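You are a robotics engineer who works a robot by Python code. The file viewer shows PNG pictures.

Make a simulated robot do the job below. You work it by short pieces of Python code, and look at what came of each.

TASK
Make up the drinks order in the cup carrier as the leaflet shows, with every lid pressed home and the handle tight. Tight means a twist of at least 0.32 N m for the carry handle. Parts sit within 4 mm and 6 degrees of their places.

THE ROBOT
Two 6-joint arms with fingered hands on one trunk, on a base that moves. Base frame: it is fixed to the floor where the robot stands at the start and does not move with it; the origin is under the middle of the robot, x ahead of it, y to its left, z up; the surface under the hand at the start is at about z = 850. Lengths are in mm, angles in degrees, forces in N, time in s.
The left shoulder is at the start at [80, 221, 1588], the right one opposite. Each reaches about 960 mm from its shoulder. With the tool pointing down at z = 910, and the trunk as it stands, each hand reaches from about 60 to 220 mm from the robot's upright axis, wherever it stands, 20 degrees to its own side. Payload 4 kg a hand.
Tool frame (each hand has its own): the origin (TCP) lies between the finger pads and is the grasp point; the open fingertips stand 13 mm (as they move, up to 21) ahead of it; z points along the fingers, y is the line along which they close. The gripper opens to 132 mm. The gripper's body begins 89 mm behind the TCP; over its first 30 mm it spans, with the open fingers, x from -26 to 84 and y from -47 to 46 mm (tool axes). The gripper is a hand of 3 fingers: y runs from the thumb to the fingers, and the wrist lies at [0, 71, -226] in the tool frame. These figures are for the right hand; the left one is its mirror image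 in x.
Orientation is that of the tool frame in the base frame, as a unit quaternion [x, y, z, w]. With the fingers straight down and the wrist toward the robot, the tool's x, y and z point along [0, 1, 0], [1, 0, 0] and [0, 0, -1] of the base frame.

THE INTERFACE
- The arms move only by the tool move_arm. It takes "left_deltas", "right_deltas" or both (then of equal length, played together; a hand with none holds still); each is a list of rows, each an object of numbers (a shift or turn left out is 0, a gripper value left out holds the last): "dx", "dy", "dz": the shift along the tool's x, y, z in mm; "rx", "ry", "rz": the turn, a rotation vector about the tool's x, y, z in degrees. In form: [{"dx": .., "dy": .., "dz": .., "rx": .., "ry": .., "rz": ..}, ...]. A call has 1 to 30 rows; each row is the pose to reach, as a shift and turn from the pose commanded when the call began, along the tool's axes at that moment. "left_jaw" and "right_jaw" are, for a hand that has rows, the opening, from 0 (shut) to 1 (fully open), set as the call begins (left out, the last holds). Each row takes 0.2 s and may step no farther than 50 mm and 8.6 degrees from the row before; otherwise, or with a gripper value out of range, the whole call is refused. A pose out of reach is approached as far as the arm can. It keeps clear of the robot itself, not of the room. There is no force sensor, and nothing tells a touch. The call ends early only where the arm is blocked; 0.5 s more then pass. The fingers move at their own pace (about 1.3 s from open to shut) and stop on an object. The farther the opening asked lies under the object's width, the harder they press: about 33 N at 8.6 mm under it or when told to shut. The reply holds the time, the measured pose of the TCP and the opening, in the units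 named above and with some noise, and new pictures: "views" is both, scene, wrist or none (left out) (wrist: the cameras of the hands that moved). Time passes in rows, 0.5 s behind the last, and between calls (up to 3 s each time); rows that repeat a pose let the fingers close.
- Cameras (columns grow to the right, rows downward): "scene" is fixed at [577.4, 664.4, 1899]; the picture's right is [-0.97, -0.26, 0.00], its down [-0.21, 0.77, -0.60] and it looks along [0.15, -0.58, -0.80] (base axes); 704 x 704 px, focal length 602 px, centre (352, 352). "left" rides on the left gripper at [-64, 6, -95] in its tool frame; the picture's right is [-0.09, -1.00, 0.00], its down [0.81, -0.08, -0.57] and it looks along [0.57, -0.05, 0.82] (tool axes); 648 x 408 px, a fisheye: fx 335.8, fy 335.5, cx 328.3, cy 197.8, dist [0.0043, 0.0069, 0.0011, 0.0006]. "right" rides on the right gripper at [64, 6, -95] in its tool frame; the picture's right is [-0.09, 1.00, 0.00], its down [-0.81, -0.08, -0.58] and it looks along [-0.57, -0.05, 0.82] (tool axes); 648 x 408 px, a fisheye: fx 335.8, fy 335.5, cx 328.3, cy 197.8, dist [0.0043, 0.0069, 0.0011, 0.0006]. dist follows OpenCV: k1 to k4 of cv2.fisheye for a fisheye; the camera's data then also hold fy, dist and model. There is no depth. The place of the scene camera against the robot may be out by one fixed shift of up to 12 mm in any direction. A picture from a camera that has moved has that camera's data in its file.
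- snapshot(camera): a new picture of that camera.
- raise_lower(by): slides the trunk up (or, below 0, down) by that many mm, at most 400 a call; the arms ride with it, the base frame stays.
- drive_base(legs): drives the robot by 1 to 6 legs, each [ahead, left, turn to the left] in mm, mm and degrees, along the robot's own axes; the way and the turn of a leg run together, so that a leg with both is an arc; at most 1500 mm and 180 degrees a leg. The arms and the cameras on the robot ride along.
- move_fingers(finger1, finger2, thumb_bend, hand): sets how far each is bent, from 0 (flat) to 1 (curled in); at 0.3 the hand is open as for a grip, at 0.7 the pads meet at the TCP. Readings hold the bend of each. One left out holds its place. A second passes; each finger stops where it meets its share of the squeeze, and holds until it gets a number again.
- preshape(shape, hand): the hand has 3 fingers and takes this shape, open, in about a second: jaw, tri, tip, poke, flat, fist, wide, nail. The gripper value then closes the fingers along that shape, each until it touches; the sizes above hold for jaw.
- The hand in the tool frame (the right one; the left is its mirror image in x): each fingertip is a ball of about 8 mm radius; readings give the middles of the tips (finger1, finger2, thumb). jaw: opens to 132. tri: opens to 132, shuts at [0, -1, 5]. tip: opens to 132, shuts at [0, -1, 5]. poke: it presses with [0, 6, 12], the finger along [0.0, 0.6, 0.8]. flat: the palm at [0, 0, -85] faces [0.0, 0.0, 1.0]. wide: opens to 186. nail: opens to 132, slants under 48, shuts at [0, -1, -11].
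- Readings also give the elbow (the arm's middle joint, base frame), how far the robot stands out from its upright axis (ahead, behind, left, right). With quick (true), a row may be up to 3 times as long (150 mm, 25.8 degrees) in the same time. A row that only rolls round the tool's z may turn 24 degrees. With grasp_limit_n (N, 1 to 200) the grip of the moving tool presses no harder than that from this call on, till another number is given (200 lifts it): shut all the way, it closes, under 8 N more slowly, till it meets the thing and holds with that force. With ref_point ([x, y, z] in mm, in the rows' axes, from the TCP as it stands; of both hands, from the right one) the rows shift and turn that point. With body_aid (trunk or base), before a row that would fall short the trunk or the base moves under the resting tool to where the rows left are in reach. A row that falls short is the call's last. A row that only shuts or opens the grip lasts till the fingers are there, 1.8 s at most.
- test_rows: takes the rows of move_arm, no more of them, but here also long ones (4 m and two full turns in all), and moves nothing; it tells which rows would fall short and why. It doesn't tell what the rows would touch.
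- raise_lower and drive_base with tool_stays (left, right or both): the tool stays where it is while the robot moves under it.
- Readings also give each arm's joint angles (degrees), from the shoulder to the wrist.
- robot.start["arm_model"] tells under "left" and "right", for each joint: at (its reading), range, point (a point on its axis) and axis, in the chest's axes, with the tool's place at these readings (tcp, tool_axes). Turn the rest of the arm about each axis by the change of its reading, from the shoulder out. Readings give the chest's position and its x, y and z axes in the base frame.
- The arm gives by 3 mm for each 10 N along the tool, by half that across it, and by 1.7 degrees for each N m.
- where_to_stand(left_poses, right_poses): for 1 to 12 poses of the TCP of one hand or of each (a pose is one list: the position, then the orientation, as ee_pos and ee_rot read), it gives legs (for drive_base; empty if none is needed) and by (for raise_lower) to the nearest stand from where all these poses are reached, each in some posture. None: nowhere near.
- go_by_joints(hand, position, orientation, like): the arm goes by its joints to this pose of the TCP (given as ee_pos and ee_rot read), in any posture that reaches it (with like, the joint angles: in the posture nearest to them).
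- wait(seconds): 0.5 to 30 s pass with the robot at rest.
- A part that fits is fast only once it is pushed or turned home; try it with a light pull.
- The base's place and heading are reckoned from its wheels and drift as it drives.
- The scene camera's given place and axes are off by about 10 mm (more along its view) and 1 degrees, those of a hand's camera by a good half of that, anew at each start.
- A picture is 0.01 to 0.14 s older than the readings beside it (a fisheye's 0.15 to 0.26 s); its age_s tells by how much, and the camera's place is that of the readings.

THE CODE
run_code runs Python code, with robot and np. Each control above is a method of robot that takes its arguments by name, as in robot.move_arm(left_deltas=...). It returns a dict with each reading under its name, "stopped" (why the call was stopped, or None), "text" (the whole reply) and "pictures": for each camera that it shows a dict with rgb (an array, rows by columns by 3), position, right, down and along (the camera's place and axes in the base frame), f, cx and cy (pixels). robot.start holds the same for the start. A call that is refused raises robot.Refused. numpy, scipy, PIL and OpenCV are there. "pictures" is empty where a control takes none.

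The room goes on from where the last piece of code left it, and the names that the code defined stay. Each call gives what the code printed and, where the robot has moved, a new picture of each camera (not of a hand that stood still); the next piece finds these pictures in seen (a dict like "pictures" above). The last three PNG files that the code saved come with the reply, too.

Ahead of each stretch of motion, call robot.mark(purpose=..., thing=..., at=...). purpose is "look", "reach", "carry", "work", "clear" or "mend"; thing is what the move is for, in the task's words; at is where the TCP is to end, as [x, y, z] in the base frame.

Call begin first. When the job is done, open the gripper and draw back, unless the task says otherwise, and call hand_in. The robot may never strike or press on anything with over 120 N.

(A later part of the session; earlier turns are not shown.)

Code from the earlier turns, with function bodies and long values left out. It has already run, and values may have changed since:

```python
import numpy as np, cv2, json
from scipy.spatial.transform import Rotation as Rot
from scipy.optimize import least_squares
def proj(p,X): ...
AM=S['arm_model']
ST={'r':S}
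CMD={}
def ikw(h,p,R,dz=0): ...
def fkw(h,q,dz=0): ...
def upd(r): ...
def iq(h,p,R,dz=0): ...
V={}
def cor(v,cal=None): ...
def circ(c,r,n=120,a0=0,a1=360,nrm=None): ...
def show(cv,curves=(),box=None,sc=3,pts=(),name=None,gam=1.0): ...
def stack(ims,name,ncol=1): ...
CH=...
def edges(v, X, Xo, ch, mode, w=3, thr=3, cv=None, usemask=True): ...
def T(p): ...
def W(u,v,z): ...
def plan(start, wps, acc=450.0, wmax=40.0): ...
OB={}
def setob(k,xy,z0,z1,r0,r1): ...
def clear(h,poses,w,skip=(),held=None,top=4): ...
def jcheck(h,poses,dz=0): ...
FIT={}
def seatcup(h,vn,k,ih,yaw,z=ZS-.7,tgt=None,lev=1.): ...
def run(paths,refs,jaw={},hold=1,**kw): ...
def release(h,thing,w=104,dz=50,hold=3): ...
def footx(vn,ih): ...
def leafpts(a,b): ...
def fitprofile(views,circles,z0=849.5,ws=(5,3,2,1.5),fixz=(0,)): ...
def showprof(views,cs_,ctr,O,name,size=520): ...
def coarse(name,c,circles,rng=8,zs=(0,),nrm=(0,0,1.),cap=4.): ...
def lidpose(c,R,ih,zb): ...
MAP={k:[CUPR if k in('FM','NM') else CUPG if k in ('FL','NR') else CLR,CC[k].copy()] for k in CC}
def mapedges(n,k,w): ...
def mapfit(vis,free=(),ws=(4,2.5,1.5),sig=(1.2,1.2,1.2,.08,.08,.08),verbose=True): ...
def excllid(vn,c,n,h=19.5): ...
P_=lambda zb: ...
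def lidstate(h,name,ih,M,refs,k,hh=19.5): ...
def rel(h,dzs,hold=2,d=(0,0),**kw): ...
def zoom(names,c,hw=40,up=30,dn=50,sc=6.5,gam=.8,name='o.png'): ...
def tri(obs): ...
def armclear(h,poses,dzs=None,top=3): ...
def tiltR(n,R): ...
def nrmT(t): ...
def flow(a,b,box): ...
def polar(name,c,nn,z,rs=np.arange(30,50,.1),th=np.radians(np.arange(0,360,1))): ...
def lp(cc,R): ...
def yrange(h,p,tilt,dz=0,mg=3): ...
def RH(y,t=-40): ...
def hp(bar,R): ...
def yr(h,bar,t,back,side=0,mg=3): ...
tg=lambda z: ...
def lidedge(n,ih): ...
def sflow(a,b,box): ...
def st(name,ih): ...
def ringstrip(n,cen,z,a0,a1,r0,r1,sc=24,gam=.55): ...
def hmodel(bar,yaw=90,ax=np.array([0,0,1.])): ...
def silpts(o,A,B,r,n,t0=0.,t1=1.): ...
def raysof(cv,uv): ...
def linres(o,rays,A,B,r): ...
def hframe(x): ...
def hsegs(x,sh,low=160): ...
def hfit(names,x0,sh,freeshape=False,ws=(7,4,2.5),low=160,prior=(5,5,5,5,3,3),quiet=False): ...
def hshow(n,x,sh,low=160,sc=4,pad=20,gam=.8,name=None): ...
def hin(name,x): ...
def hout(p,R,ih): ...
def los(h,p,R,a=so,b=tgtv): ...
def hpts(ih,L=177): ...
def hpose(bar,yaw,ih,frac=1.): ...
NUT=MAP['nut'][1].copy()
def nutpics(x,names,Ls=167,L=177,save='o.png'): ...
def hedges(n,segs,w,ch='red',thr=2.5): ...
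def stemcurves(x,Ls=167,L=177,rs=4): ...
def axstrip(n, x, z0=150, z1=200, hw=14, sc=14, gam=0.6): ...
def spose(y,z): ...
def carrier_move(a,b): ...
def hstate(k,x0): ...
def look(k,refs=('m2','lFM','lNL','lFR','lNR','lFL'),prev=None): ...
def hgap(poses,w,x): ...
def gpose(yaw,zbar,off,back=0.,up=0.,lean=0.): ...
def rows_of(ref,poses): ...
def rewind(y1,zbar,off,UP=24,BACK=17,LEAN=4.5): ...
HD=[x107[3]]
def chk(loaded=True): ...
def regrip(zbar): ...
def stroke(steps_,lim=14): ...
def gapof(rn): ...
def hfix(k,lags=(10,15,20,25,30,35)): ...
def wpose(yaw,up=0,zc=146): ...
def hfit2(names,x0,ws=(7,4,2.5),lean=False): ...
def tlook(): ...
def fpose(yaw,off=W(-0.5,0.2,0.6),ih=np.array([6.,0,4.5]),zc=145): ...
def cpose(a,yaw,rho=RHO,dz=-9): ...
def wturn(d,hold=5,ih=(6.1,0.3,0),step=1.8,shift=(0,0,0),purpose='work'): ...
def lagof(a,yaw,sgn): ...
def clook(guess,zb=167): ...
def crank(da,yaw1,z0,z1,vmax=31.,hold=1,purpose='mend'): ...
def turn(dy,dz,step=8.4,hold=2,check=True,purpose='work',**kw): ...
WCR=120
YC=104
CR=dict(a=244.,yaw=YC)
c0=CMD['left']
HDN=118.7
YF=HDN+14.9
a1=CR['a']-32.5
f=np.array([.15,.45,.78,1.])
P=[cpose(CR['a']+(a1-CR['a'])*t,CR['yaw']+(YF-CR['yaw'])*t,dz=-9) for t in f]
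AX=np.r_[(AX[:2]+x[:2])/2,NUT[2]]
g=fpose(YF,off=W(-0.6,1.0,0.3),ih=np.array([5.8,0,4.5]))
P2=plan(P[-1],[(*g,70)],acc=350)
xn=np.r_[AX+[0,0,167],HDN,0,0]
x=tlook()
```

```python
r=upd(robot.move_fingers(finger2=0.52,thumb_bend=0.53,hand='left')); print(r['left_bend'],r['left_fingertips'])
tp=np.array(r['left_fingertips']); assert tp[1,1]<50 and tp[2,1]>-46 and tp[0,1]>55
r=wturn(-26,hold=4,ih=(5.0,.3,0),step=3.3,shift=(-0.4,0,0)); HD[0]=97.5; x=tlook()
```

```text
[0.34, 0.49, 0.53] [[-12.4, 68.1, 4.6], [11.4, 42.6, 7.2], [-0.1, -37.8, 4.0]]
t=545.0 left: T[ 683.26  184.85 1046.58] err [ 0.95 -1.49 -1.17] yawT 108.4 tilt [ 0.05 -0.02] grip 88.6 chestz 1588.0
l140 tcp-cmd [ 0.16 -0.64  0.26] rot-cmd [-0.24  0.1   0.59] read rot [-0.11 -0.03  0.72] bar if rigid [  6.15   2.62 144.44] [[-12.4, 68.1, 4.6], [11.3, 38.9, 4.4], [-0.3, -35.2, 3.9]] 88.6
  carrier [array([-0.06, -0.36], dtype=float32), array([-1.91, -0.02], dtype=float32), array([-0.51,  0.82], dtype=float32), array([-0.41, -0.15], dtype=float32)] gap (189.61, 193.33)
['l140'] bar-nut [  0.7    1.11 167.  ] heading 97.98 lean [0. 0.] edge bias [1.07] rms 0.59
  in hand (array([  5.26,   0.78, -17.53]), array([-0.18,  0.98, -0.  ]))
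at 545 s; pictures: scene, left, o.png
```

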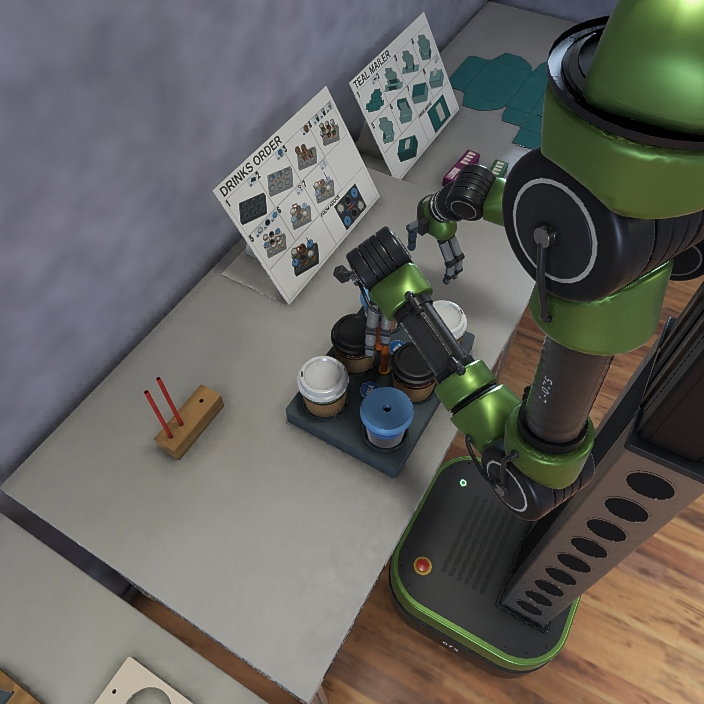

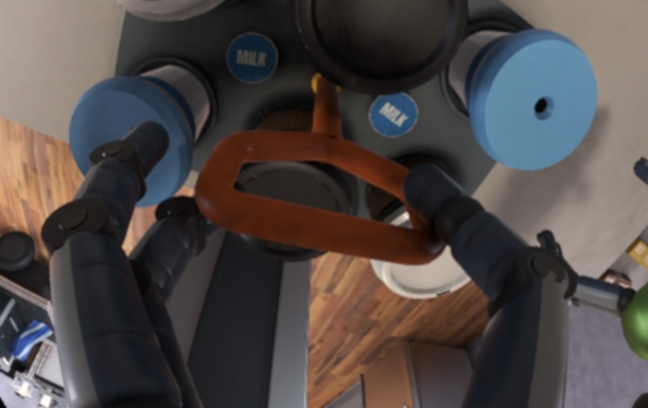

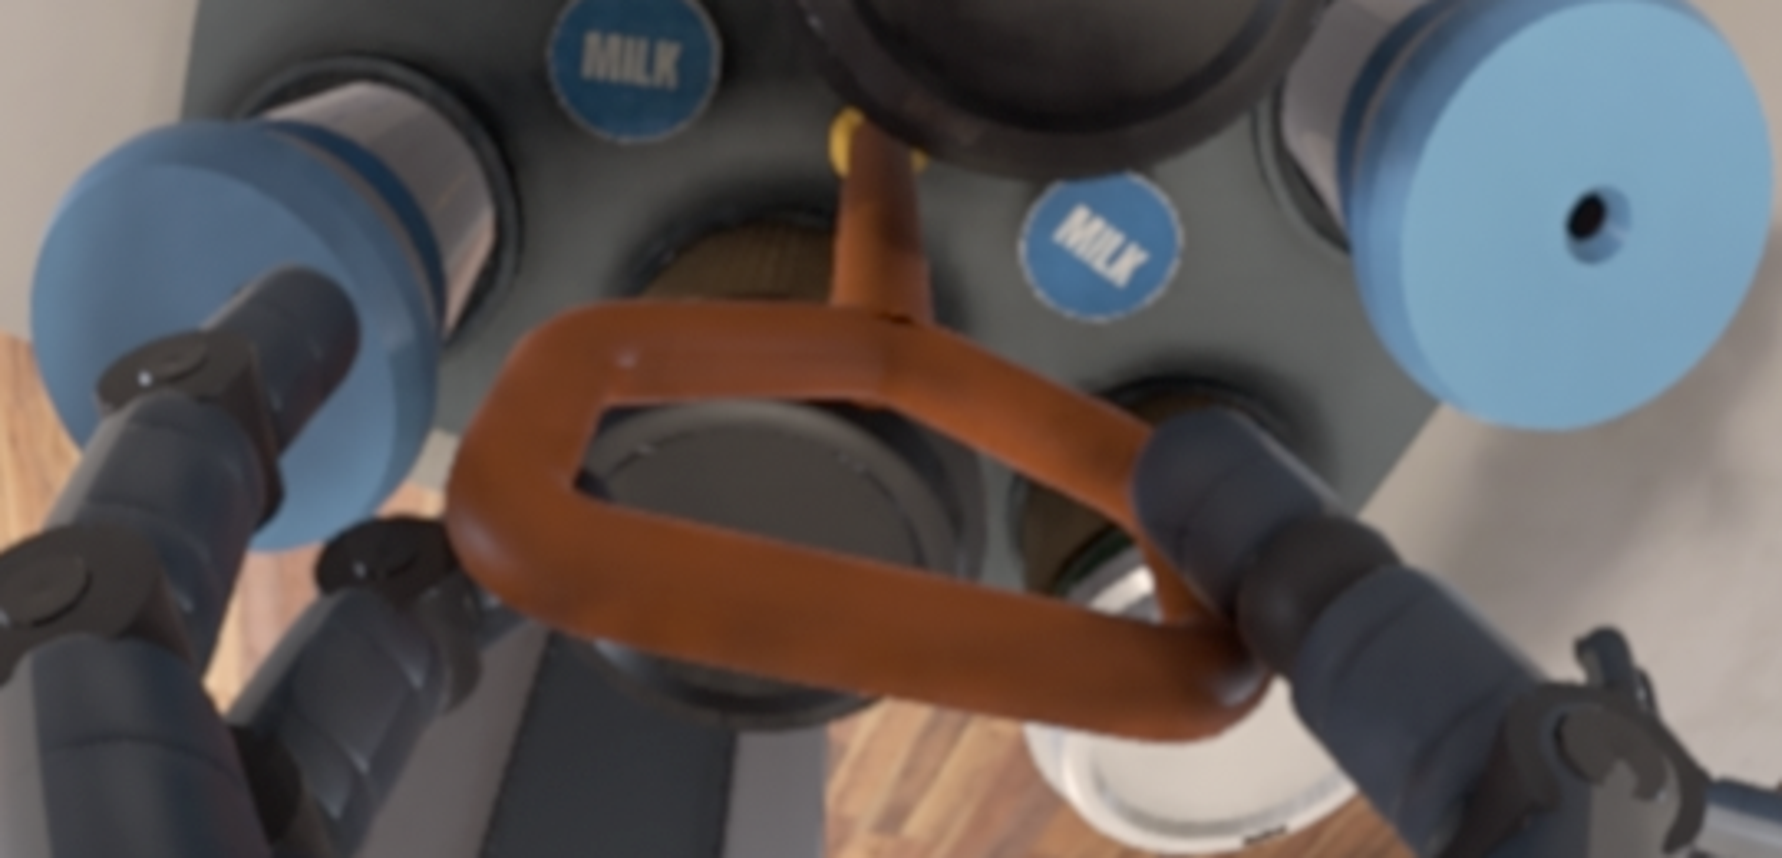

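```python
r=wturn(-8.4,hold=4,ih=(5.2,.6,0),step=2.8); HD[0]=90.3; x=tlook()
```

```text
t=546.7 left: T[ 683.56  183.62 1045.94] err [ 1.16 -1.96 -1.81] yawT 100.2 tilt [-0.31 -0.1 ] grip 88.5 chestz 1588.0
l141 tcp-cmd [ 0.17 -1.02  0.16] rot-cmd [-0.35  0.41  1.01] read rot [-0.16  0.2   0.99] bar if rigid [  6.31   1.43 144.34] [[-12.4, 68.1, 4.6], [11.6, 37.9, 4.4], [-0.3, -35.2, 3.9]] 88.5
  carrier [array([-0.09, -0.37], dtype=float32), array([-3.06, -0.18], dtype=float32), array([-0.3 ,  1.07], dtype=float32), array([-0.37,  0.02], dtype=float32)] gap (189.61, 193.4)
['l141'] bar-nut [  0.74   0.7  167.  ] heading 90.15 lean [0. 0.] edge bias [1.19] rms 0.54
  in hand (array([  5.35,   0.75, -17.6 ]), array([-0.17,  0.98, -0.01]))
at 547 s; pictures: scene, left, o.png
```

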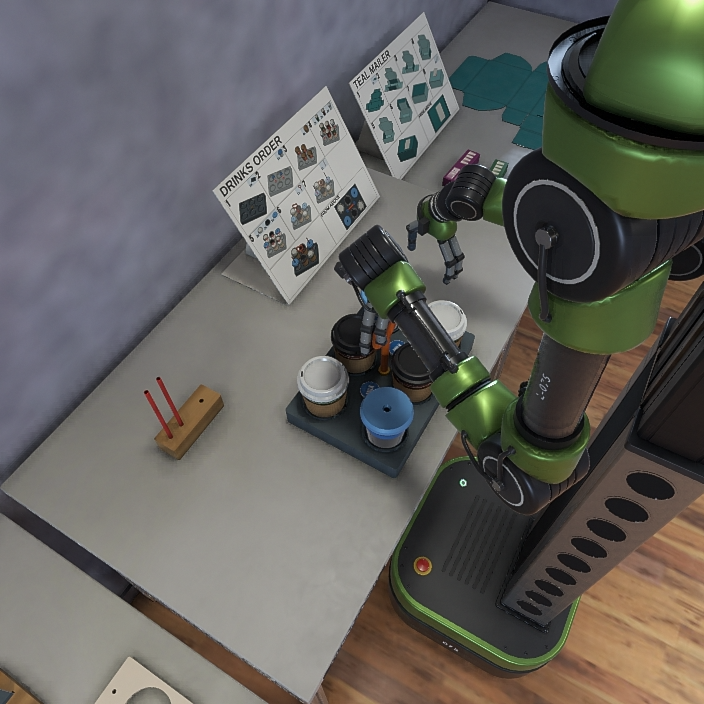

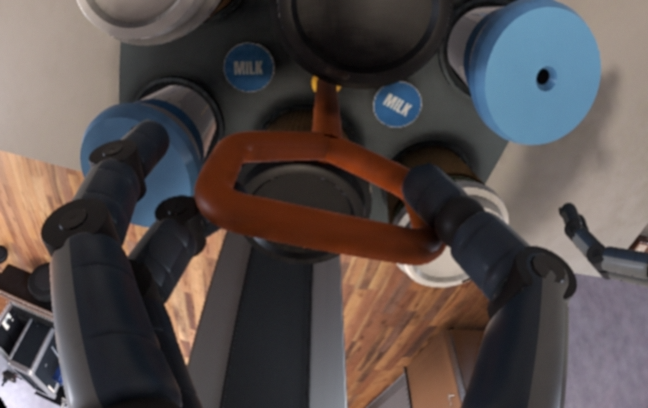

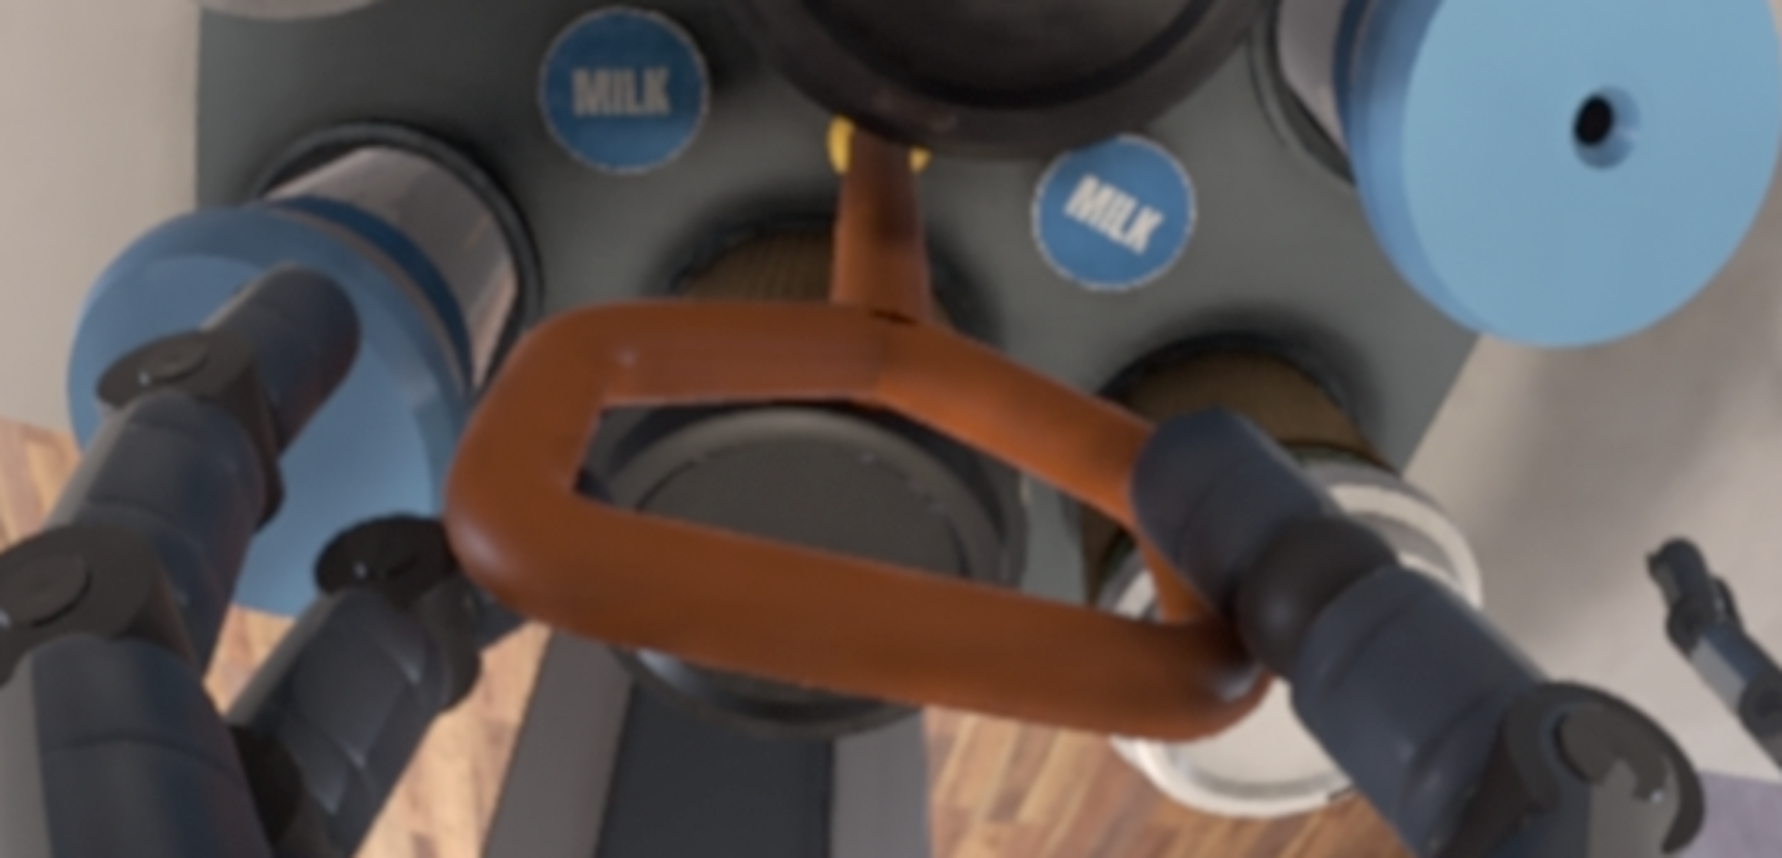

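```python
for hh in ('left',):
    print([(j.get('range')) for j in robot.start['arm_model'][hh]['joints']] if 'joints' in robot.start['arm_model'][hh] else robot.start['arm_model'][hh])
CH['str']=lambda f:(f[...,0]-f[...,1])*1.0
def sedges(n,A,B,w,r=4.,t0=.03,t1=.97,ch='str',thr=2.):
    v=V[n]; cv=cor(v); o=cv['position']; out=[]
    L=np.linalg.norm(np.subtract(*proj(cv,np.array([A,B]))))*(t1-t0); npt=int(np.clip(L/2.5,6,60))
    for X,s in silpts(o,A,B,r,npt,t0,t1):
        uv,idx=edges(v,X,X+s*.5,ch,-1,w,thr,cv)
        if len(uv)>=3: out.append((n,uv,raysof(cv,uv),o,cv['f']/np.linalg.norm(X[idx]-o,axis=1)))
    return out
def sfit(names,A,B,ws=(5,3,2),prior=3.,r=4.,quiet=False,**kw):
    A=np.array(A,float); B=np.array(B,float); x0=np.r_[A[:2],B[:2]]; x=x0.copy(); b=np.zeros(len(names))
    mk=lambda y:(np.r_[y[:2],A[2]],np.r_[y[2:4],B[2]])
    for w in ws:
        O=[o for n in names for o in sedges(n,*mk(x),w if V[n]['cam']!='scene' else min(w,2),r,**kw)]
        def f(y): return np.r_[np.concatenate([linres(o,ry,*mk(y),r)*k-y[4+names.index(n)] for n,uv,ry,o,k in O])/.4,(y[:4]-x0)/prior,y[4:]/1.]
        s=least_squares(f,np.r_[x,b],loss='soft_l1',f_scale=1.5); x=s.x[:4]; b=s.x[4:]
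    FIT['S']=O; A,B=mk(x)
    if not quiet: print('top',T(A),'bottom',T(B),'bias',b,[(o[0],len(o[1])) for o in O],'rms',round(float(np.sqrt(np.mean(f(s.x)**2))*.4),2))
    return A,B
ST1=sfit(['l92','l63','lB','s88'],W(951,479,1050),W(951,479,892)); ST2=sfit(['l92','l63','lB','s88'],W(951.3,509,1050),W(951.3,509,892))
ims=[]
for n,sc in (('l92',9),('l63',9),('lB',9),('s88',16)):
    cv=cor(V[n]); u=proj(cv,(ST1[0]+ST2[0])/2); hw=480/sc/2*1.0
    ims.append(show(cv,[circ(s_[0],4,24) for s_ in (ST1,ST2)],(u[0]-hw*1.6,u[1]-hw*1.6,u[0]+hw*1.6,u[1]+hw*1.6),sc,gam=.7))
stack(ims,'o.png',2)
```

```text
{'at': [40.9, 32.43, 0.0, 50.77, -27.1, -112.98, -44.9], 'range': [[-107.0, 107.0], [-66.0, 124.0], [0.0, 0.0], [2.0, 147.0], [-164.0, 164.0], [-115.0, 115.0], [-172.0, 172.0]], 'point': [[74.7, 219.7, 104.1], [75.0, 219.8, 0.5], [121.0, 259.4, -94.3], [252.2, 372.6, -295.0], [331.1, 440.9, -345.3], [505.8, 592.1, -372.2], [461.1, 592.1, -426.1]], 'axis': [[-0.0031, -0.0007, 1.0], [0.6547, -0.7559, 0.0015], [0.0, 0.0, 0.0], [0.6547, -0.7559, 0.0015], [-0.7509, -0.6502, 0.1156], [0.5434, -0.7079, -0.4511], [0.6386, -0.0002, 0.7695]], 'slides': [False, False, False, False, False, False, False], 'tcp': [436.3, 592.2, -598.2], 'tool_axes': [[-0.0003, 1.0, 0.0005], [1.0, 0.0003, 0.0054], [0.0054, 0.0005, -1.0]]}
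top [ 951.43  479.37 1050.  ] bottom [951.31 478.47 892.  ] bias [-0.66 -0.4  -0.5  -0.19] [('l92', 51), ('l92', 36), ('l63', 44), ('l63', 23), ('lB', 7), ('lB', 7), ('s88', 19), ('s88', 19)] rms 0.61
top [ 952.12  509.83 1050.  ] bottom [951.75 508.55 892.  ] bias [-0.76 -1.63 -0.44 -0.19] [('l92', 34), ('l92', 32), ('l63', 17), ('lB', 19), ('lB', 31), ('s88', 19), ('s88', 19)] rms 0.26
at 547 s; pictures: o.png
```

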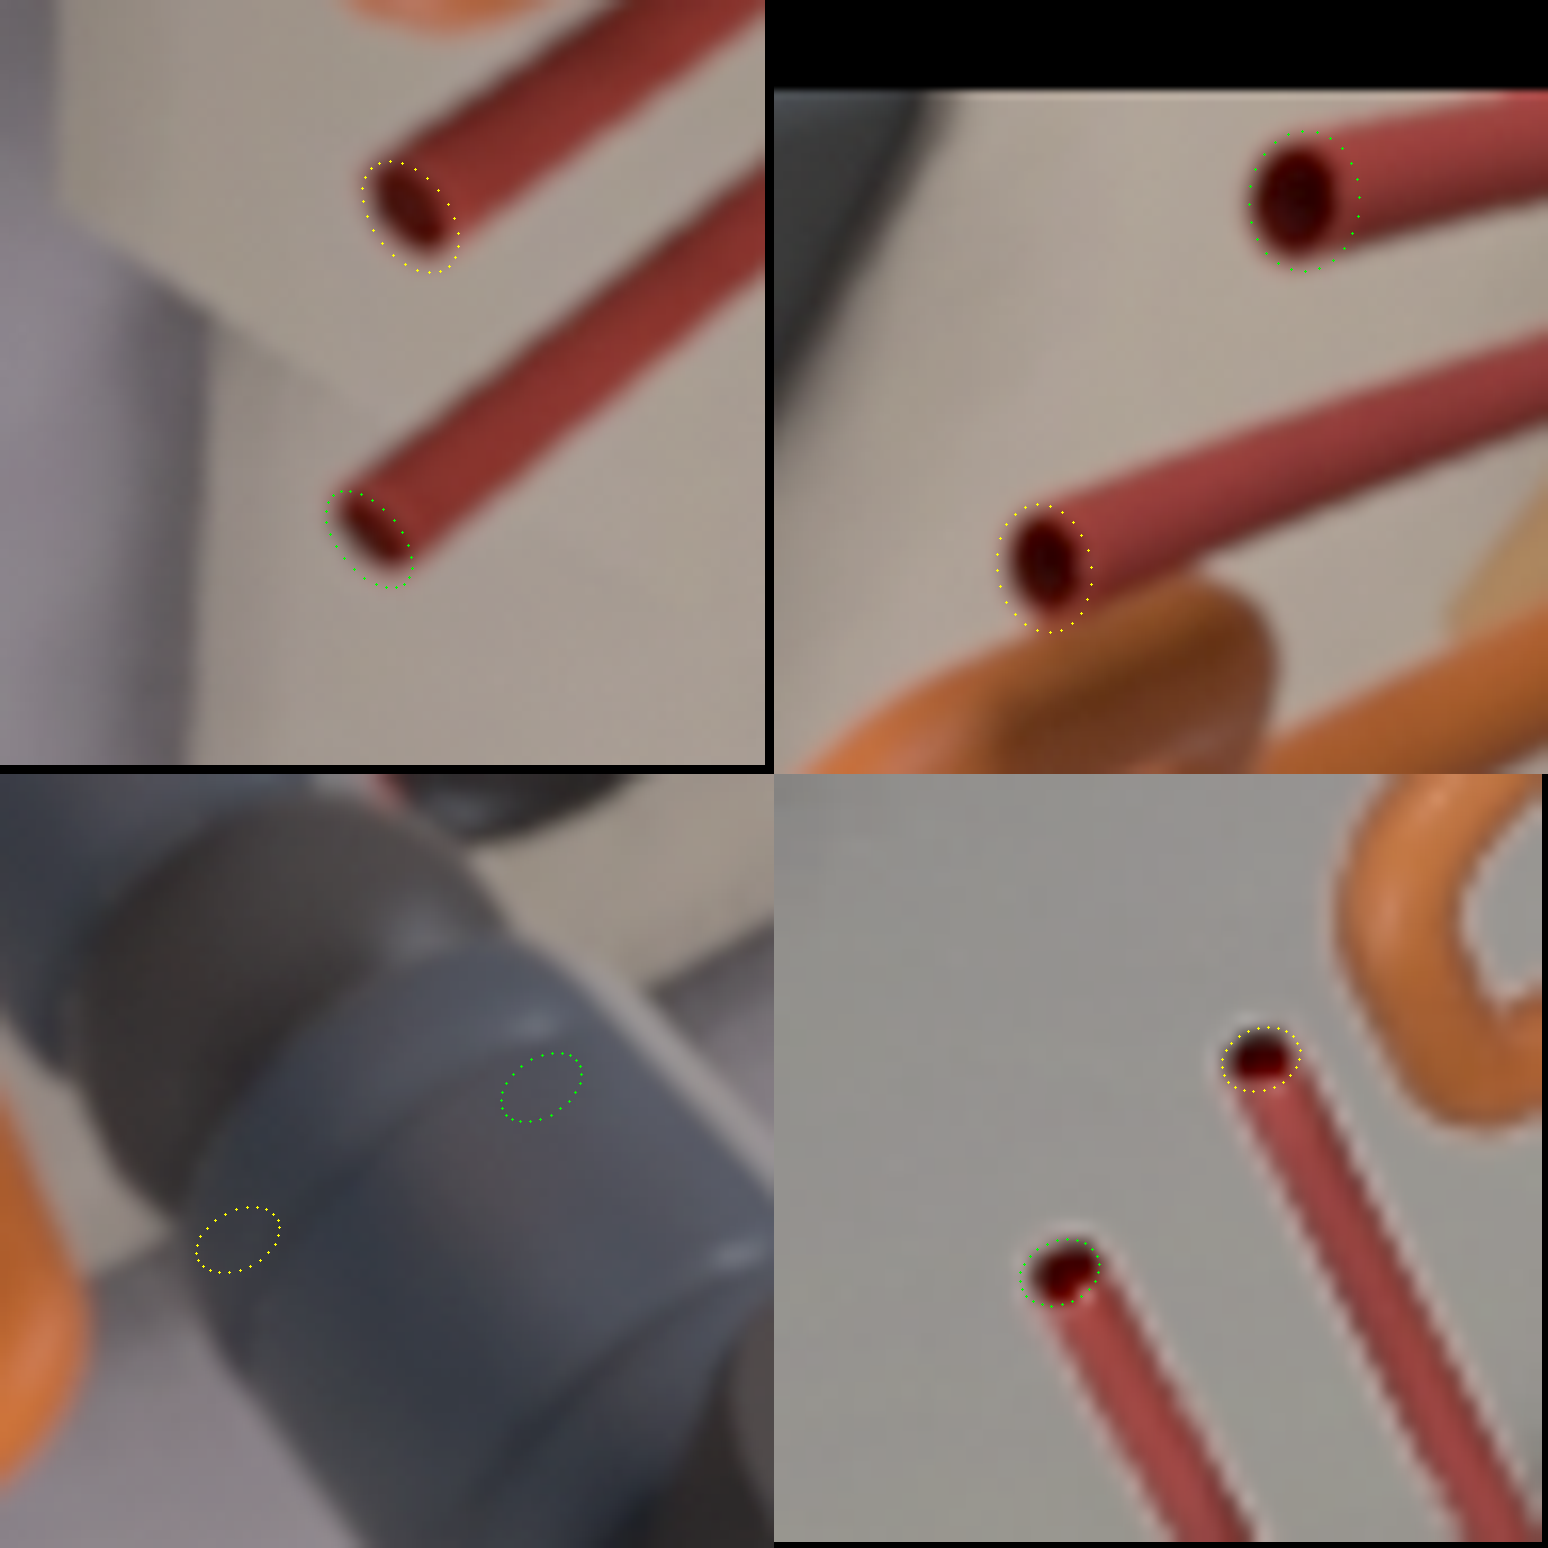

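```python
OB['handle']=('b',np.array([669.,138,1000]),np.array([684.,231,1072])); setob('stem',NUT,898,1005,7,7)
def RS(phi,pitch=0.):
    z=W(np.cos(np.radians(phi)),np.sin(np.radians(phi)),0); x=np.array([0,0,-1.]); R=np.c_[x,np.cross(z,x),z]
    return R@Rot.from_euler('y',pitch,degrees=True).as_matrix()
print(T(RS(0,10)[:,2]))
IHS=np.array([0,0,4.3])
def spos(xy,z,R): return np.r_[xy[:2],z]-R@IHS
HN=MAP['lNL'][1].copy(); HF=MAP['lFR'][1].copy()
def info(xy,zs,phi,pitch,skip=()):
    R=RS(phi,pitch); out=[]
    for z in zs:
        p=spos(xy,z,R); s=[(q,m) for q,m in ikw('left',p,R) if q[5]<0]
        out.append('none' if not s else f"{s[0][0][[0,1,3,4,5,6]].round().astype(int).tolist()} m{s[0][1]:.0f}")
    p=spos(xy,zs[0],R)
    try: ac=armclear('left',[(p,R)],top=1); eb=T(fkw('left',iq('left',p,R))[2][3]).round()
    except Exception: ac=None; eb=None
    return out,clear('left',[(p,R)]*2,26,skip=skip,top=2),ac,eb
for phi in (-60,-30,0,30,45,60,75,90): print('pick',phi,*info(ST1[0],(1027,),phi,10,('T1',)))
for phi in (-120,-90,-60,-30,0,30,60,90): print('NL',phi,*info(HN,(1029,1170),phi,10))
for phi in (-135,-120,-105,-90,-75,-60,-30,0,15,30): print('FR',phi,*info(HF,(1029,1170),phi,10))
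```

```text
[ 0.98 -0.   -0.17]
pick -60 ['none'] {'T2': 9, 'block': 116} None None
pick -30 ['[34, 26, 35, 76, -99, -25] m16'] {'T2': -6, 'block': 116} {'T2': 105} [ 561.  493. 1267.]
pick 0 ['[27, 3, 68, 90, -67, -11] m48'] {'T2': -8, 'block': 116} {'T2': 120} [ 450.  407. 1216.]
pick 30 ['[8, -4, 76, 119, -21, -26] m45'] {'T2': 1, 'cFL': 57} {'cFL': 69} [ 411.  383. 1212.]
pick 45 ['[-3, -1, 73, -149, -13, -113] m15'] {'T2': 6, 'cFL': 31} {'cFL': 42} [ 430.  380. 1213.]
pick 60 ['[-10, 5, 65, -109, -31, -147] m25'] {'T2': 12, 'cFL': 28} {'cFL': 39} [ 472.  369. 1219.]
pick 75 ['[-14, 16, 51, -101, -49, -149] m23'] {'T2': 17, 'cFL': 35} {'cFL': 46} [ 534.  349. 1238.]
pick 90 ['[-16, 36, 16, -100, -65, -135] m14'] {'T2': 22, 'cFL': 73} {'cFL': 84} [ 643.  316. 1307.]
NL -120 ['[11, 7, 63, 16, -151, -68] m-36', '[11, 2, 94, 74, -172, -9] m-57'] {'cNL': 31, 'cFL': 34} {'cFL': 77} [ 483.  398. 1221.]
NL -90 ['[27, -5, 77, 42, -146, -44] m-31', '[27, -10, 106, 84, -158, 3] m-43'] {'cNL': 31, 'cFL': 49} {'cNL': 103} [ 404.  383. 1212.]
NL -60 ['[43, -20, 89, 55, -135, -32] m-20', '[43, -25, 118, 81, -144, 0] m-29'] {'cNL': 31, 'cNM': 66} {'cNL': 103} [ 336.  319. 1222.]
NL -30 ['[62, -35, 97, 60, -123, -33] m-8', '[62, -43, 126, 74, -131, -9] m-16'] {'cNL': 31, 'cNM': 59} {'cNL': 103} [ 317.  220. 1258.]
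NL 0 ['[210, -45, 100, -73, -101, -135] m-103', '[210, -57, 129, -76, -105, -152] m-103'] {'cNL': 31, 'cNM': 47} {'cNL': 102} [ 606.  502. 1297.]
NL 30 ['[-100, -31, 96, -83, -86, -149] m7', '[-100, -39, 125, -82, -88, -170] m2'] {'cNL': 31, 'cNM': 42} {'cNM': 95} [ 427.  539. 1248.]
NL 60 ['[-82, -16, 87, -79, -98, -153] m17', '[-82, -21, 115, -83, -102, -176] m-4'] {'handle': 24, 'cNL': 31} {'cNM': 52} [ 391.  447. 1218.]
NL 90 ['[-66, -2, 74, -74, -111, -151] m4', '[-66, -7, 103, -84, -116, -177] m-5'] {'handle': -3, 'cNM': 26} {'cNM': 36} [ 411.  359. 1212.]
FR -135 ['none', '[-21, 38, 40, 53, -149, -32] m-34'] {'cFR': 31, 'handle': 39} None None
FR -120 ['none', '[-17, 26, 60, 73, -142, -10] m-27'] {'handle': 25, 'cFR': 31} None None
FR -105 ['[-14, 27, 33, 59, -121, -35] m-6', '[-14, 16, 75, 81, -132, 2] m-17'] {'handle': 7, 'cFM': 29} {'cFM': 39} [ 601.  333. 1273.]
FR -90 ['[-12, 13, 56, 71, -113, -21] m2', '[-12, 6, 88, 84, -119, 8] m-4'] {'handle': -2, 'cFM': 26} {'cFM': 36} [ 517.  357. 1231.]
FR -75 ['[-13, 2, 70, 78, -100, -14] m15', '[-13, -3, 99, 84, -104, 11] m11'] {'handle': -20, 'stem': 19} {'handle': -1} [ 448.  371. 1215.]
FR -60 ['[-16, -8, 79, 84, -83, -11] m32', '[-16, -12, 108, 82, -86, 13] m29'] {'handle': -52, 'stem': 12} {'handle': -42} [ 390.  384. 1212.]
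FR -30 ['[-38, -18, 88, 106, -34, -18] m48', '[-38, -24, 117, 72, -35, 23] m30'] {'handle': -18, 'cNM': 26} {'handle': 18} [ 337.  430. 1220.]
FR 0 ['[-65, -12, 84, -112, -26, -146] m26', '[-65, -17, 112, -63, -27, 160] m12'] {'handle': 4, 'cNR': 26} {'cNR': 36} [ 382.  420. 1214.]
FR 15 ['[-71, -5, 76, -97, -45, -155] m17', '[-71, -9, 105, -74, -47, 171] m1'] {'handle': 19, 'cNR': 26} {'cNR': 36} [ 403.  374. 1212.]
FR 30 ['[-74, 5, 66, -92, -62, -156] m16', '[-74, 0, 96, -78, -64, 176] m-4'] {'cNR': 28, 'cFR': 31} {'cNR': 38} [ 421.  313. 1218.]
at 547 s; pictures: none, as the robot has not moved
```

```python
import inspect
from PIL import Image
s=robot.snapshot(camera='scene'); 
im=s['pictures']['scene']['rgb']
Image.fromarray(im).resize((1408,1408),Image.LANCZOS).save('sc.png')
print(s['text'])
for c in ['left','right']:
    s=robot.snapshot(camera=c); Image.fromarray(s['pictures'][c]['rgb']).resize((1296,816),Image.LANCZOS).save(c+'.png')
```

```text
taken
at 547 s; pictures: sc.png, left.png, right.png
```

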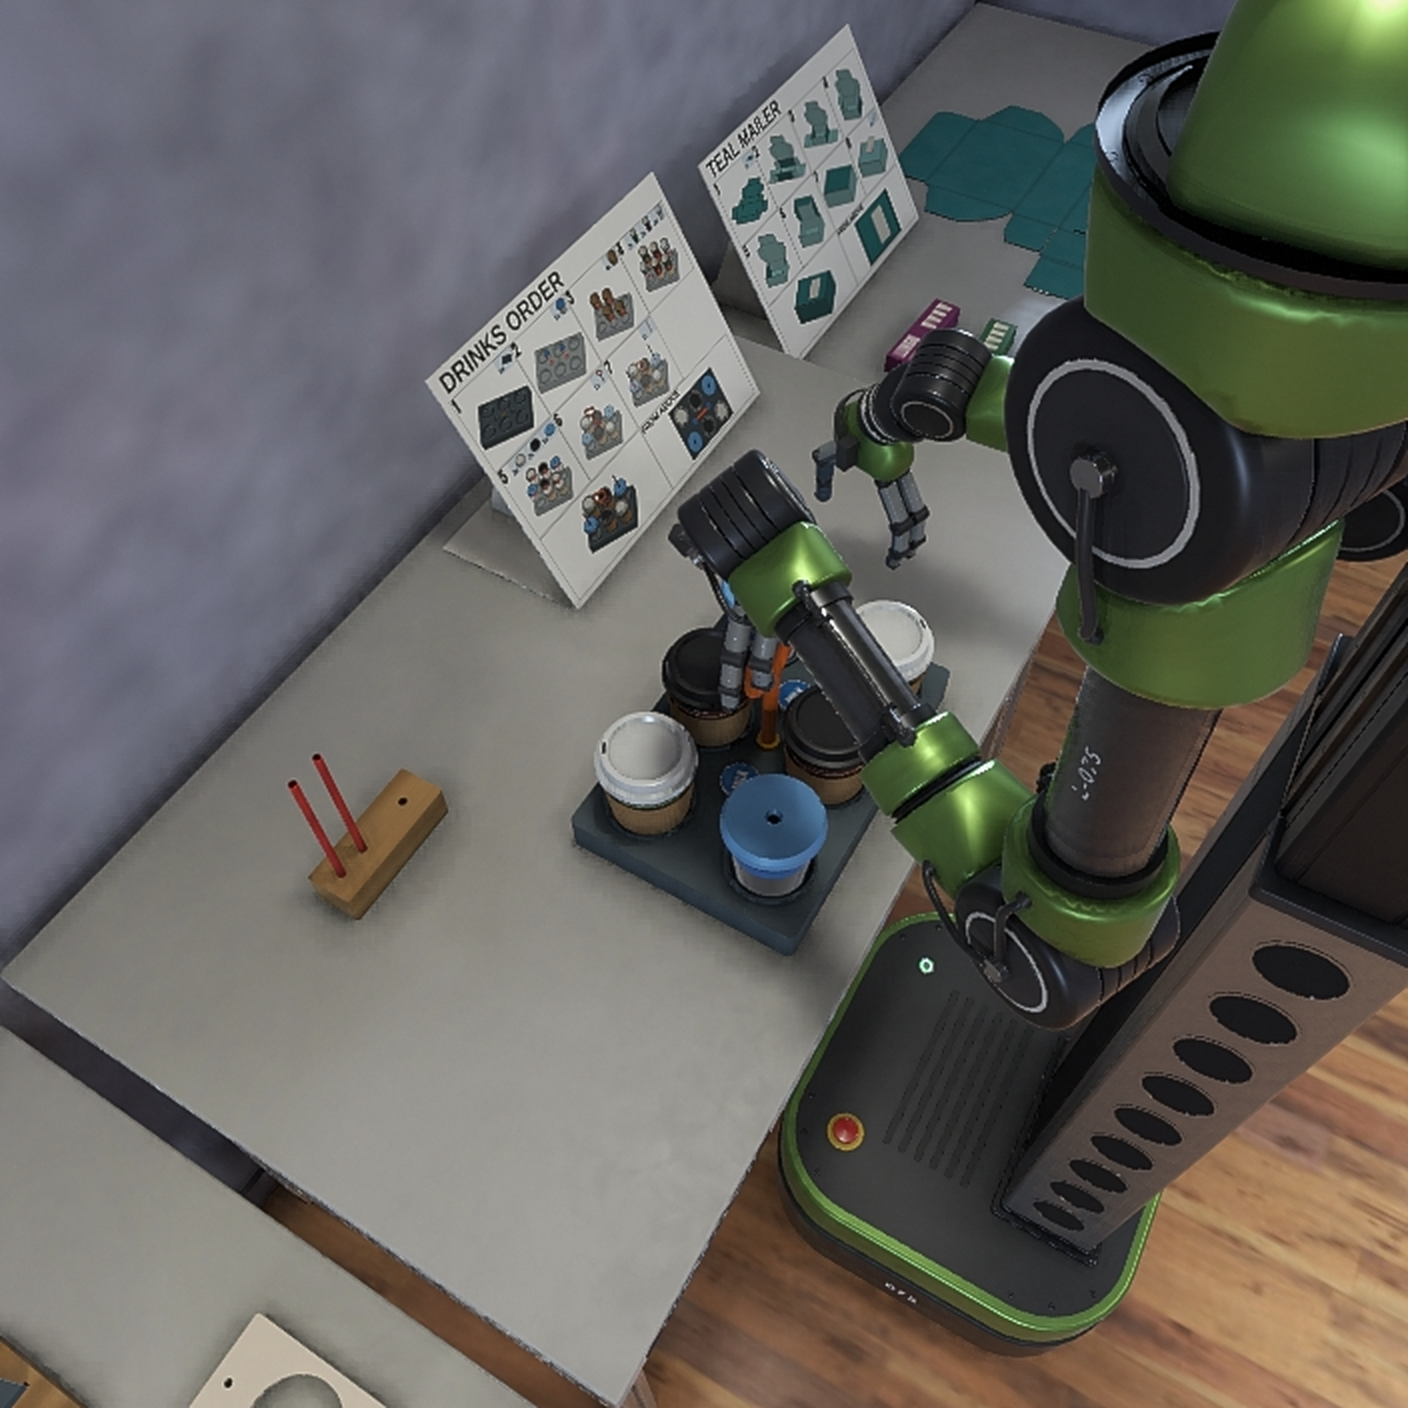

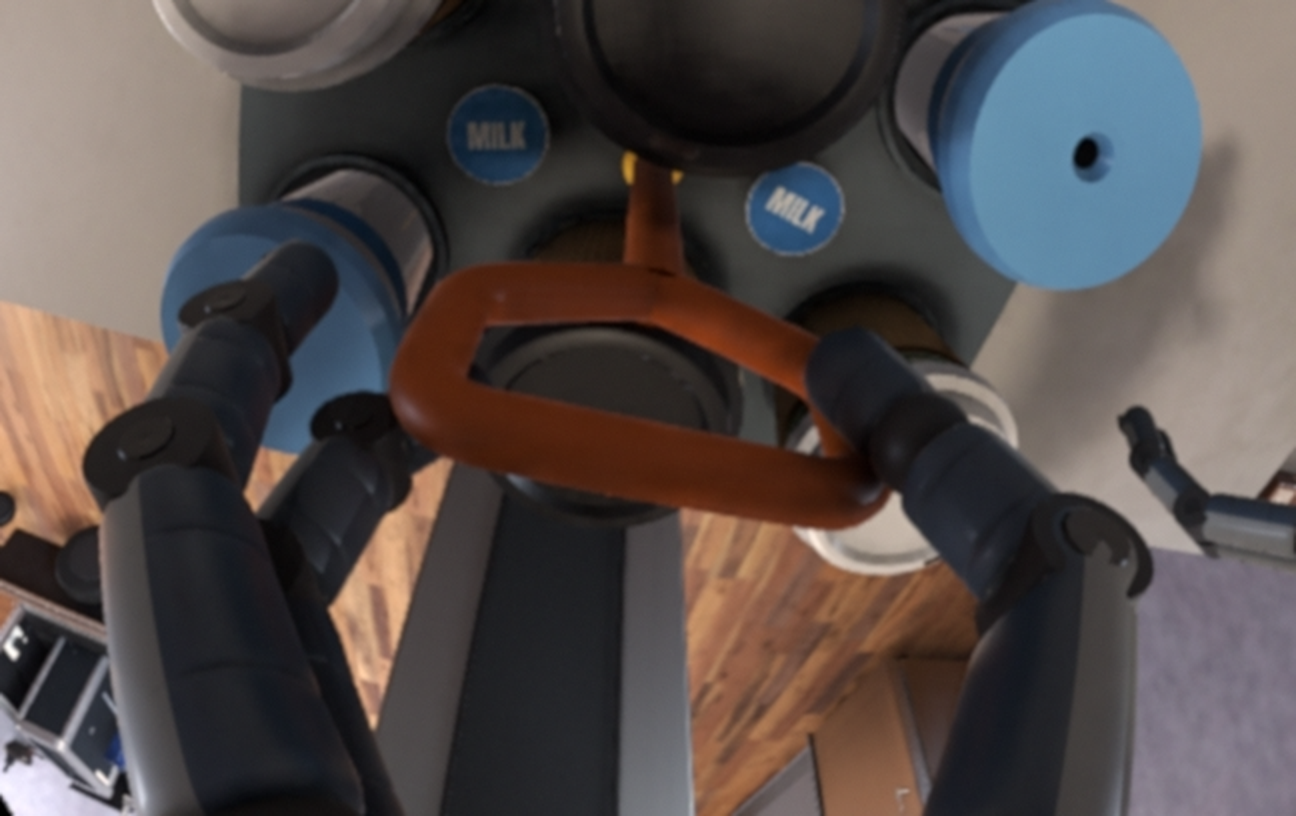

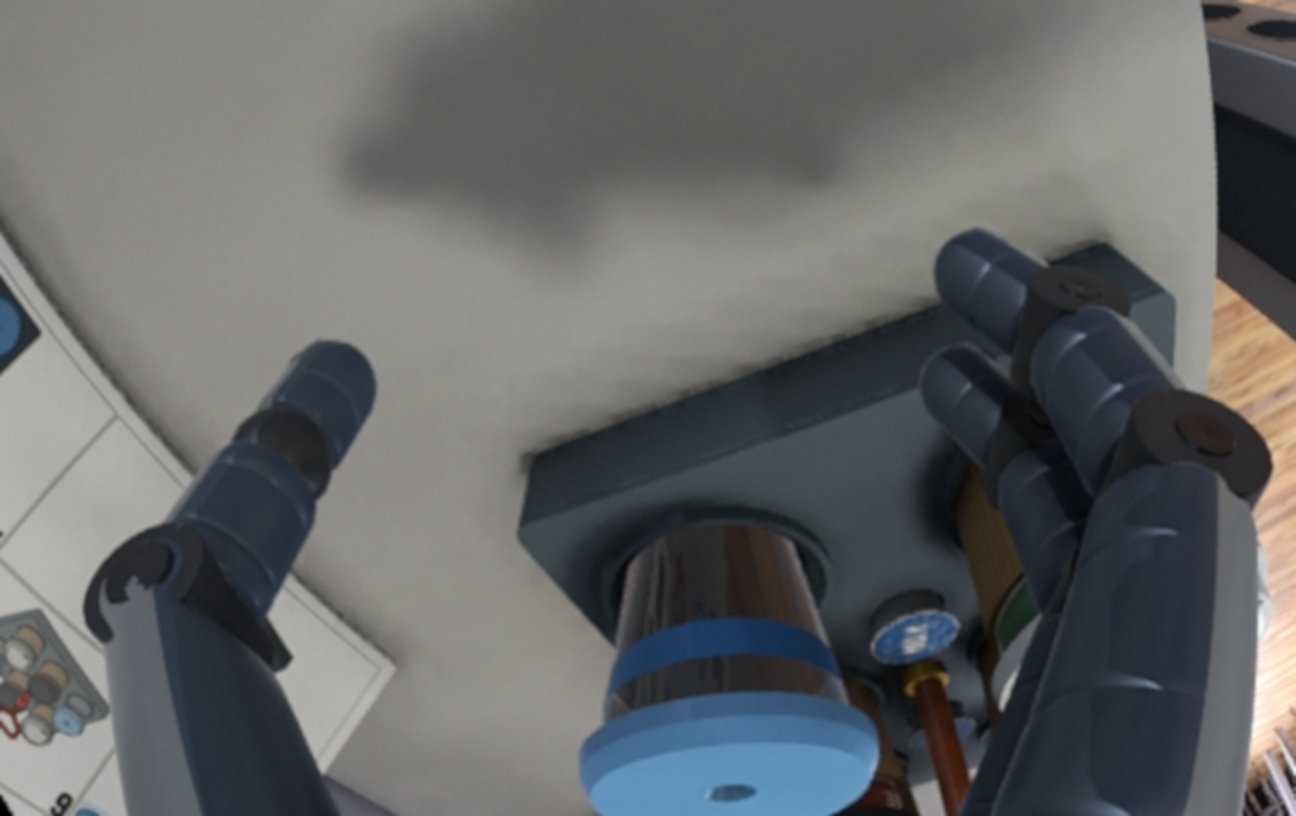

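```python
print(AM['left']['range']); print(np.round(AM['left']['point'],0)); print(np.round(AM['left']['axis'],2)); print(AM['left']['at'],AM['left']['tcp'],AM['left']['tool_axes'])
print({k:v for k,v in ST['r'].items() if k not in('pictures','text')})
def scan(xy,zs,pitch,dz,skip,phis=range(-120,121,15)):
    for phi in phis:
        R=RS(phi,pitch); row=[]
        for b in (0,1):
            qs=[]
            for z in zs:
                s=ikw('left',spos(xy,z,R),R,dz)
                if s: qs.append(sorted(s,key=lambda x:x[0][5])[b])
            if len(qs)<len(zs): continue
            m=min(x[1] for x in qs); jump=np.abs(qs[0][0]-qs[-1][0]).max()
            if m>2 and jump<100: row.append(f"b{b} m{m:.0f} {qs[0][0][[0,1,3,4,5,6]].round().astype(int).tolist()}->{qs[-1][0][[0,1,3,4,5,6]].round().astype(int).tolist()} eb{T(fkw('left',qs[0][0],dz)[2][3]).round().astype(int).tolist()}")
        if row:
            p=spos(xy,zs[0],R); print(phi,clear('left',[(p,R)]*2,26,skip=skip,top=1),' || '.join(row))
for nm,xy,skip in (('T1',ST1,('T1',)),('T2',ST2,('T2',)),('NL',HN,()),('FR',HF,())):
    print(nm); scan(xy,(1030,1170 if nm in('NL','FR') else 1090),15,0,skip)
```

```text
[[-107.0, 107.0], [-66.0, 124.0], [0.0, 0.0], [2.0, 147.0], [-164.0, 164.0], [-115.0, 115.0], [-172.0, 172.0]]
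[[  75.  220.  104.]
 [  75.  220.    0.]
 [ 121.  259.  -94.]
 [ 252.  373. -295.]
 [ 331.  441. -345.]
 [ 506.  592. -372.]
 [ 461.  592. -426.]]
[[-0.   -0.    1.  ]
 [ 0.65 -0.76  0.  ]
 [ 0.    0.    0.  ]
 [ 0.65 -0.76  0.  ]
 [-0.75 -0.65  0.12]
 [ 0.54 -0.71 -0.45]
 [ 0.64 -0.    0.77]]
[40.9, 32.43, 0.0, 50.77, -27.1, -112.98, -44.9] [436.3, 592.2, -598.2] [[-0.0003, 1.0, 0.0005], [1.0, 0.0003, 0.0054], [0.0054, 0.0005, -1.0]]
{'stopped': None, 'time': 546.7, 'left_ee_pos': [707.4, 0.8, 1046.2], 'left_ee_rot': [0.042, 0.999, -0.001, -0.002], 'left_grip_width': 88.5, 'left_shape': 'fingers', 'left_bend': [0.34, 0.52, 0.54], 'left_fingertips': [[-12.4, 68.1, 4.6], [11.6, 37.9, 4.4], [-0.3, -35.2, 3.9]], 'left_joint angles': [-26.3, -12.0, 0.0, 118.6, 31.9, -81.7, 128.5], 'left_elbow': [457.3, 296.9, 1211.4], 'right_ee_pos': [661.6, -252.9, 959.6], 'right_ee_rot': [-0.464, 0.886, 0.001, 0.001], 'right_grip_width': 98.3, 'right_shape': 'jaw', 'right_bend': [0.4, 0.4, 0.4], 'right_fingertips': [[12.9, 57.6, 5.4], [-11.6, 58.6, 4.6], [-0.6, -59.0, 4.2]], 'right_joint angles': [-1.7, -22.9, 0.0, 112.3, -17.5, -52.8, -151.9], 'right_elbow': [266.1, -136.3, 1229.1], "left joints allow a turn about the tool's z of": [50.0, -40.0], 'trunk travel left (down, up)': [-840.0, 0.0], 'robot x, y, heading': [357.7, 74.0, -14.5], 'stands out': [455.0, 290.0, 316.0, 324.0], 'chest position': [357.4, 69.9, 1588.0], 'chest axes': [[0.9683, -0.2499, -0.0012], [0.2499, 0.9683, 0.0008], [0.001, -0.0011, 1.0]]}
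T1
Traceback (most recent call last):
  File "code285", line 18, in <module>
    print(nm); scan(xy,(1030,1170 if nm in('NL','FR') else 1090),15,0,skip)
               ~~~~^^^^^^^^^^^^^^^^^^^^^^^^^^^^^^^^^^^^^^^^^^^^^^^^^^^^^^^^
  File "code285", line 10, in scan
    s=ikw('left',spos(xy,z,R),R,dz)
                 ~~~~^^^^^^^^
  File "code281", line 7, in spos
    def spos(xy,z,R): return np.r_[xy[:2],z]-R@IHS
                             ~~~~~^^^^^^^^^^
ValueError: all the input arrays must have same number of dimensions, but the array at index 0 has 2 dimension(s) and the array at index 1 has 1 dimension(s)
at 547 s; pictures: none, as the robot has not moved
```

```python
print(ST1,ST2,HN,HF)
for nm,xy,skip in (('T1',ST1[0],('T1',)),('T2',ST2[0],('T2',)),('NL',HN,()),('FR',HF,())):
    print(nm); scan(xy,(1030,1170 if nm in('NL','FR') else 1090),15,0,skip)
```

```text
(array([1043.08,  216.79, 1050.  ]), array([1042.74,  215.95,  892.  ])) (array([1051.63,  246.03, 1050.  ]), array([1050.94,  244.89,  892.  ])) [667.93 132.39 962.53] [ 735.76 -126.21  963.2 ]
T1
-30 {'T2': -6} b0 m12 [34, 22, 45, 73, -100, -16]->[34, 17, 64, 76, -103, -3] eb[546, 481, 1256]
-15 {'T2': -10} b0 m28 [32, 10, 63, 80, -85, -7]->[32, 7, 77, 79, -87, 5] eb[488, 436, 1226]
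0 {'T2': -9} b0 m47 [27, 2, 73, 84, -66, -2]->[27, -1, 87, 79, -68, 10] eb[444, 403, 1215]
15 {'T2': -3} b0 m55 [18, -4, 79, 89, -44, 1]->[18, -6, 92, 78, -45, 15] eb[414, 386, 1212]
30 {'T2': 0} b0 m54 [8, -5, 80, 97, -19, -1]->[8, -8, 93, 68, -21, 29] eb[406, 382, 1212]
45 {'T2': 5} b1 m20 [-2, -2, 78, 60, 6, 41]->[-2, -5, 91, 144, 9, -43] eb[423, 380, 1212]
60 {'T2': 11} b1 m58 [-9, 4, 71, 85, 27, 21]->[-9, 1, 84, 106, 28, -2] eb[463, 371, 1217]
75 {'T2': 16} b1 m56 [-14, 13, 58, 88, 46, 24]->[-14, 10, 74, 100, 47, 8] eb[521, 353, 1232]
90 {'T2': 21} b0 m8 [-15, 27, 37, -91, -61, -147]->[-15, 20, 59, -83, -62, -164] eb[598, 330, 1272] || b1 m35 [-15, 27, 37, 89, 61, 33]->[-15, 20, 59, 97, 62, 16] eb[598, 330, 1272]
T2
-30 {'T1': 3} b0 m10 [37, 27, 37, 71, -101, -20]->[37, 21, 58, 75, -105, -5] eb[564, 505, 1273]
-15 {'T1': -1} b0 m25 [35, 13, 58, 79, -88, -8]->[35, 10, 74, 78, -90, 3] eb[502, 453, 1233]
0 {'T1': -7} b0 m43 [31, 4, 70, 83, -70, -3]->[31, 1, 84, 79, -72, 9] eb[457, 415, 1218]
15 {'T1': -9} b0 m57 [23, -2, 77, 88, -48, 0]->[23, -4, 90, 79, -50, 14] eb[425, 392, 1213]
30 {'T1': -4} b0 m55 [13, -4, 79, 94, -24, 0]->[13, -7, 92, 72, -26, 25] eb[412, 384, 1212]
60 {'T1': 12} b1 m56 [-5, 3, 71, 83, 23, 22]->[-5, 1, 85, 108, 24, -5] eb[461, 377, 1217]
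75 {'T1': 20} b1 m58 [-10, 12, 60, 87, 42, 24]->[-10, 9, 75, 100, 43, 6] eb[516, 363, 1230]
90 {'T1': 22} b0 m7 [-12, 25, 40, -91, -58, -148]->[-12, 19, 60, -83, -59, -165] eb[591, 344, 1266] || b1 m38 [-12, 25, 40, 89, 58, 32]->[-12, 19, 60, 97, 59, 15] eb[591, 344, 1266]
NL
30 {'cNL': 32} b0 m3 [-98, -33, 101, -80, -83, -149]->[-98, -40, 128, -79, -86, -169] eb[424, 551, 1253] || b1 m9 [-98, -33, 101, 100, 83, 31]->[-98, -40, 128, 101, 86, 11] eb[424, 551, 1253]
45 {'cNL': 32} b1 m17 [-90, -25, 97, 102, 89, 28]->[-90, -30, 124, 101, 94, 7] eb[399, 506, 1233]
60 {'handle': 23} b1 m14 [-82, -18, 92, 104, 96, 27]->[-81, -22, 119, 100, 101, 5] eb[389, 458, 1220]
75 {'handle': 6} b1 m7 [-74, -11, 86, 106, 103, 28]->[-74, -14, 113, 99, 108, 4] eb[391, 412, 1213]
FR
-75 {'handle': -19} b0 m10 [-13, 1, 75, 75, -100, -8]->[-13, -3, 102, 81, -105, 16] eb[441, 372, 1214]
-60 {'handle': -47} b0 m28 [-17, -8, 84, 80, -82, -4]->[-17, -12, 111, 78, -87, 20] eb[385, 386, 1212]
-45 {'handle': -33} b0 m30 [-25, -15, 90, 86, -60, -1]->[-25, -19, 117, 73, -64, 24] eb[344, 406, 1217]
-30 {'handle': -17} b0 m28 [-38, -19, 93, 94, -33, -2]->[-38, -23, 119, 62, -38, 36] eb[333, 433, 1221]
0 {'handle': 4} b1 m32 [-64, -13, 88, 83, 22, 22]->[-64, -17, 115, 131, 30, -30] eb[378, 426, 1215]
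15 {'handle': 19} b1 m36 [-71, -6, 81, 91, 43, 19]->[-71, -9, 108, 114, 48, -14] eb[401, 382, 1212]
30 {'cFR': 32} b1 m34 [-73, 3, 71, 95, 60, 21]->[-73, 0, 99, 107, 64, -6] eb[419, 324, 1216]
45 {'cFR': 32} b1 m34 [-73, 14, 57, 97, 73, 26]->[-73, 9, 88, 103, 78, 0] eb[440, 259, 1234]
60 {'cFR': 32} b1 m25 [-71, 28, 36, 100, 84, 35]->[-71, 19, 75, 102, 90, 6] eb[472, 184, 1275]
at 547 s; pictures: none, as the robot has not moved
```

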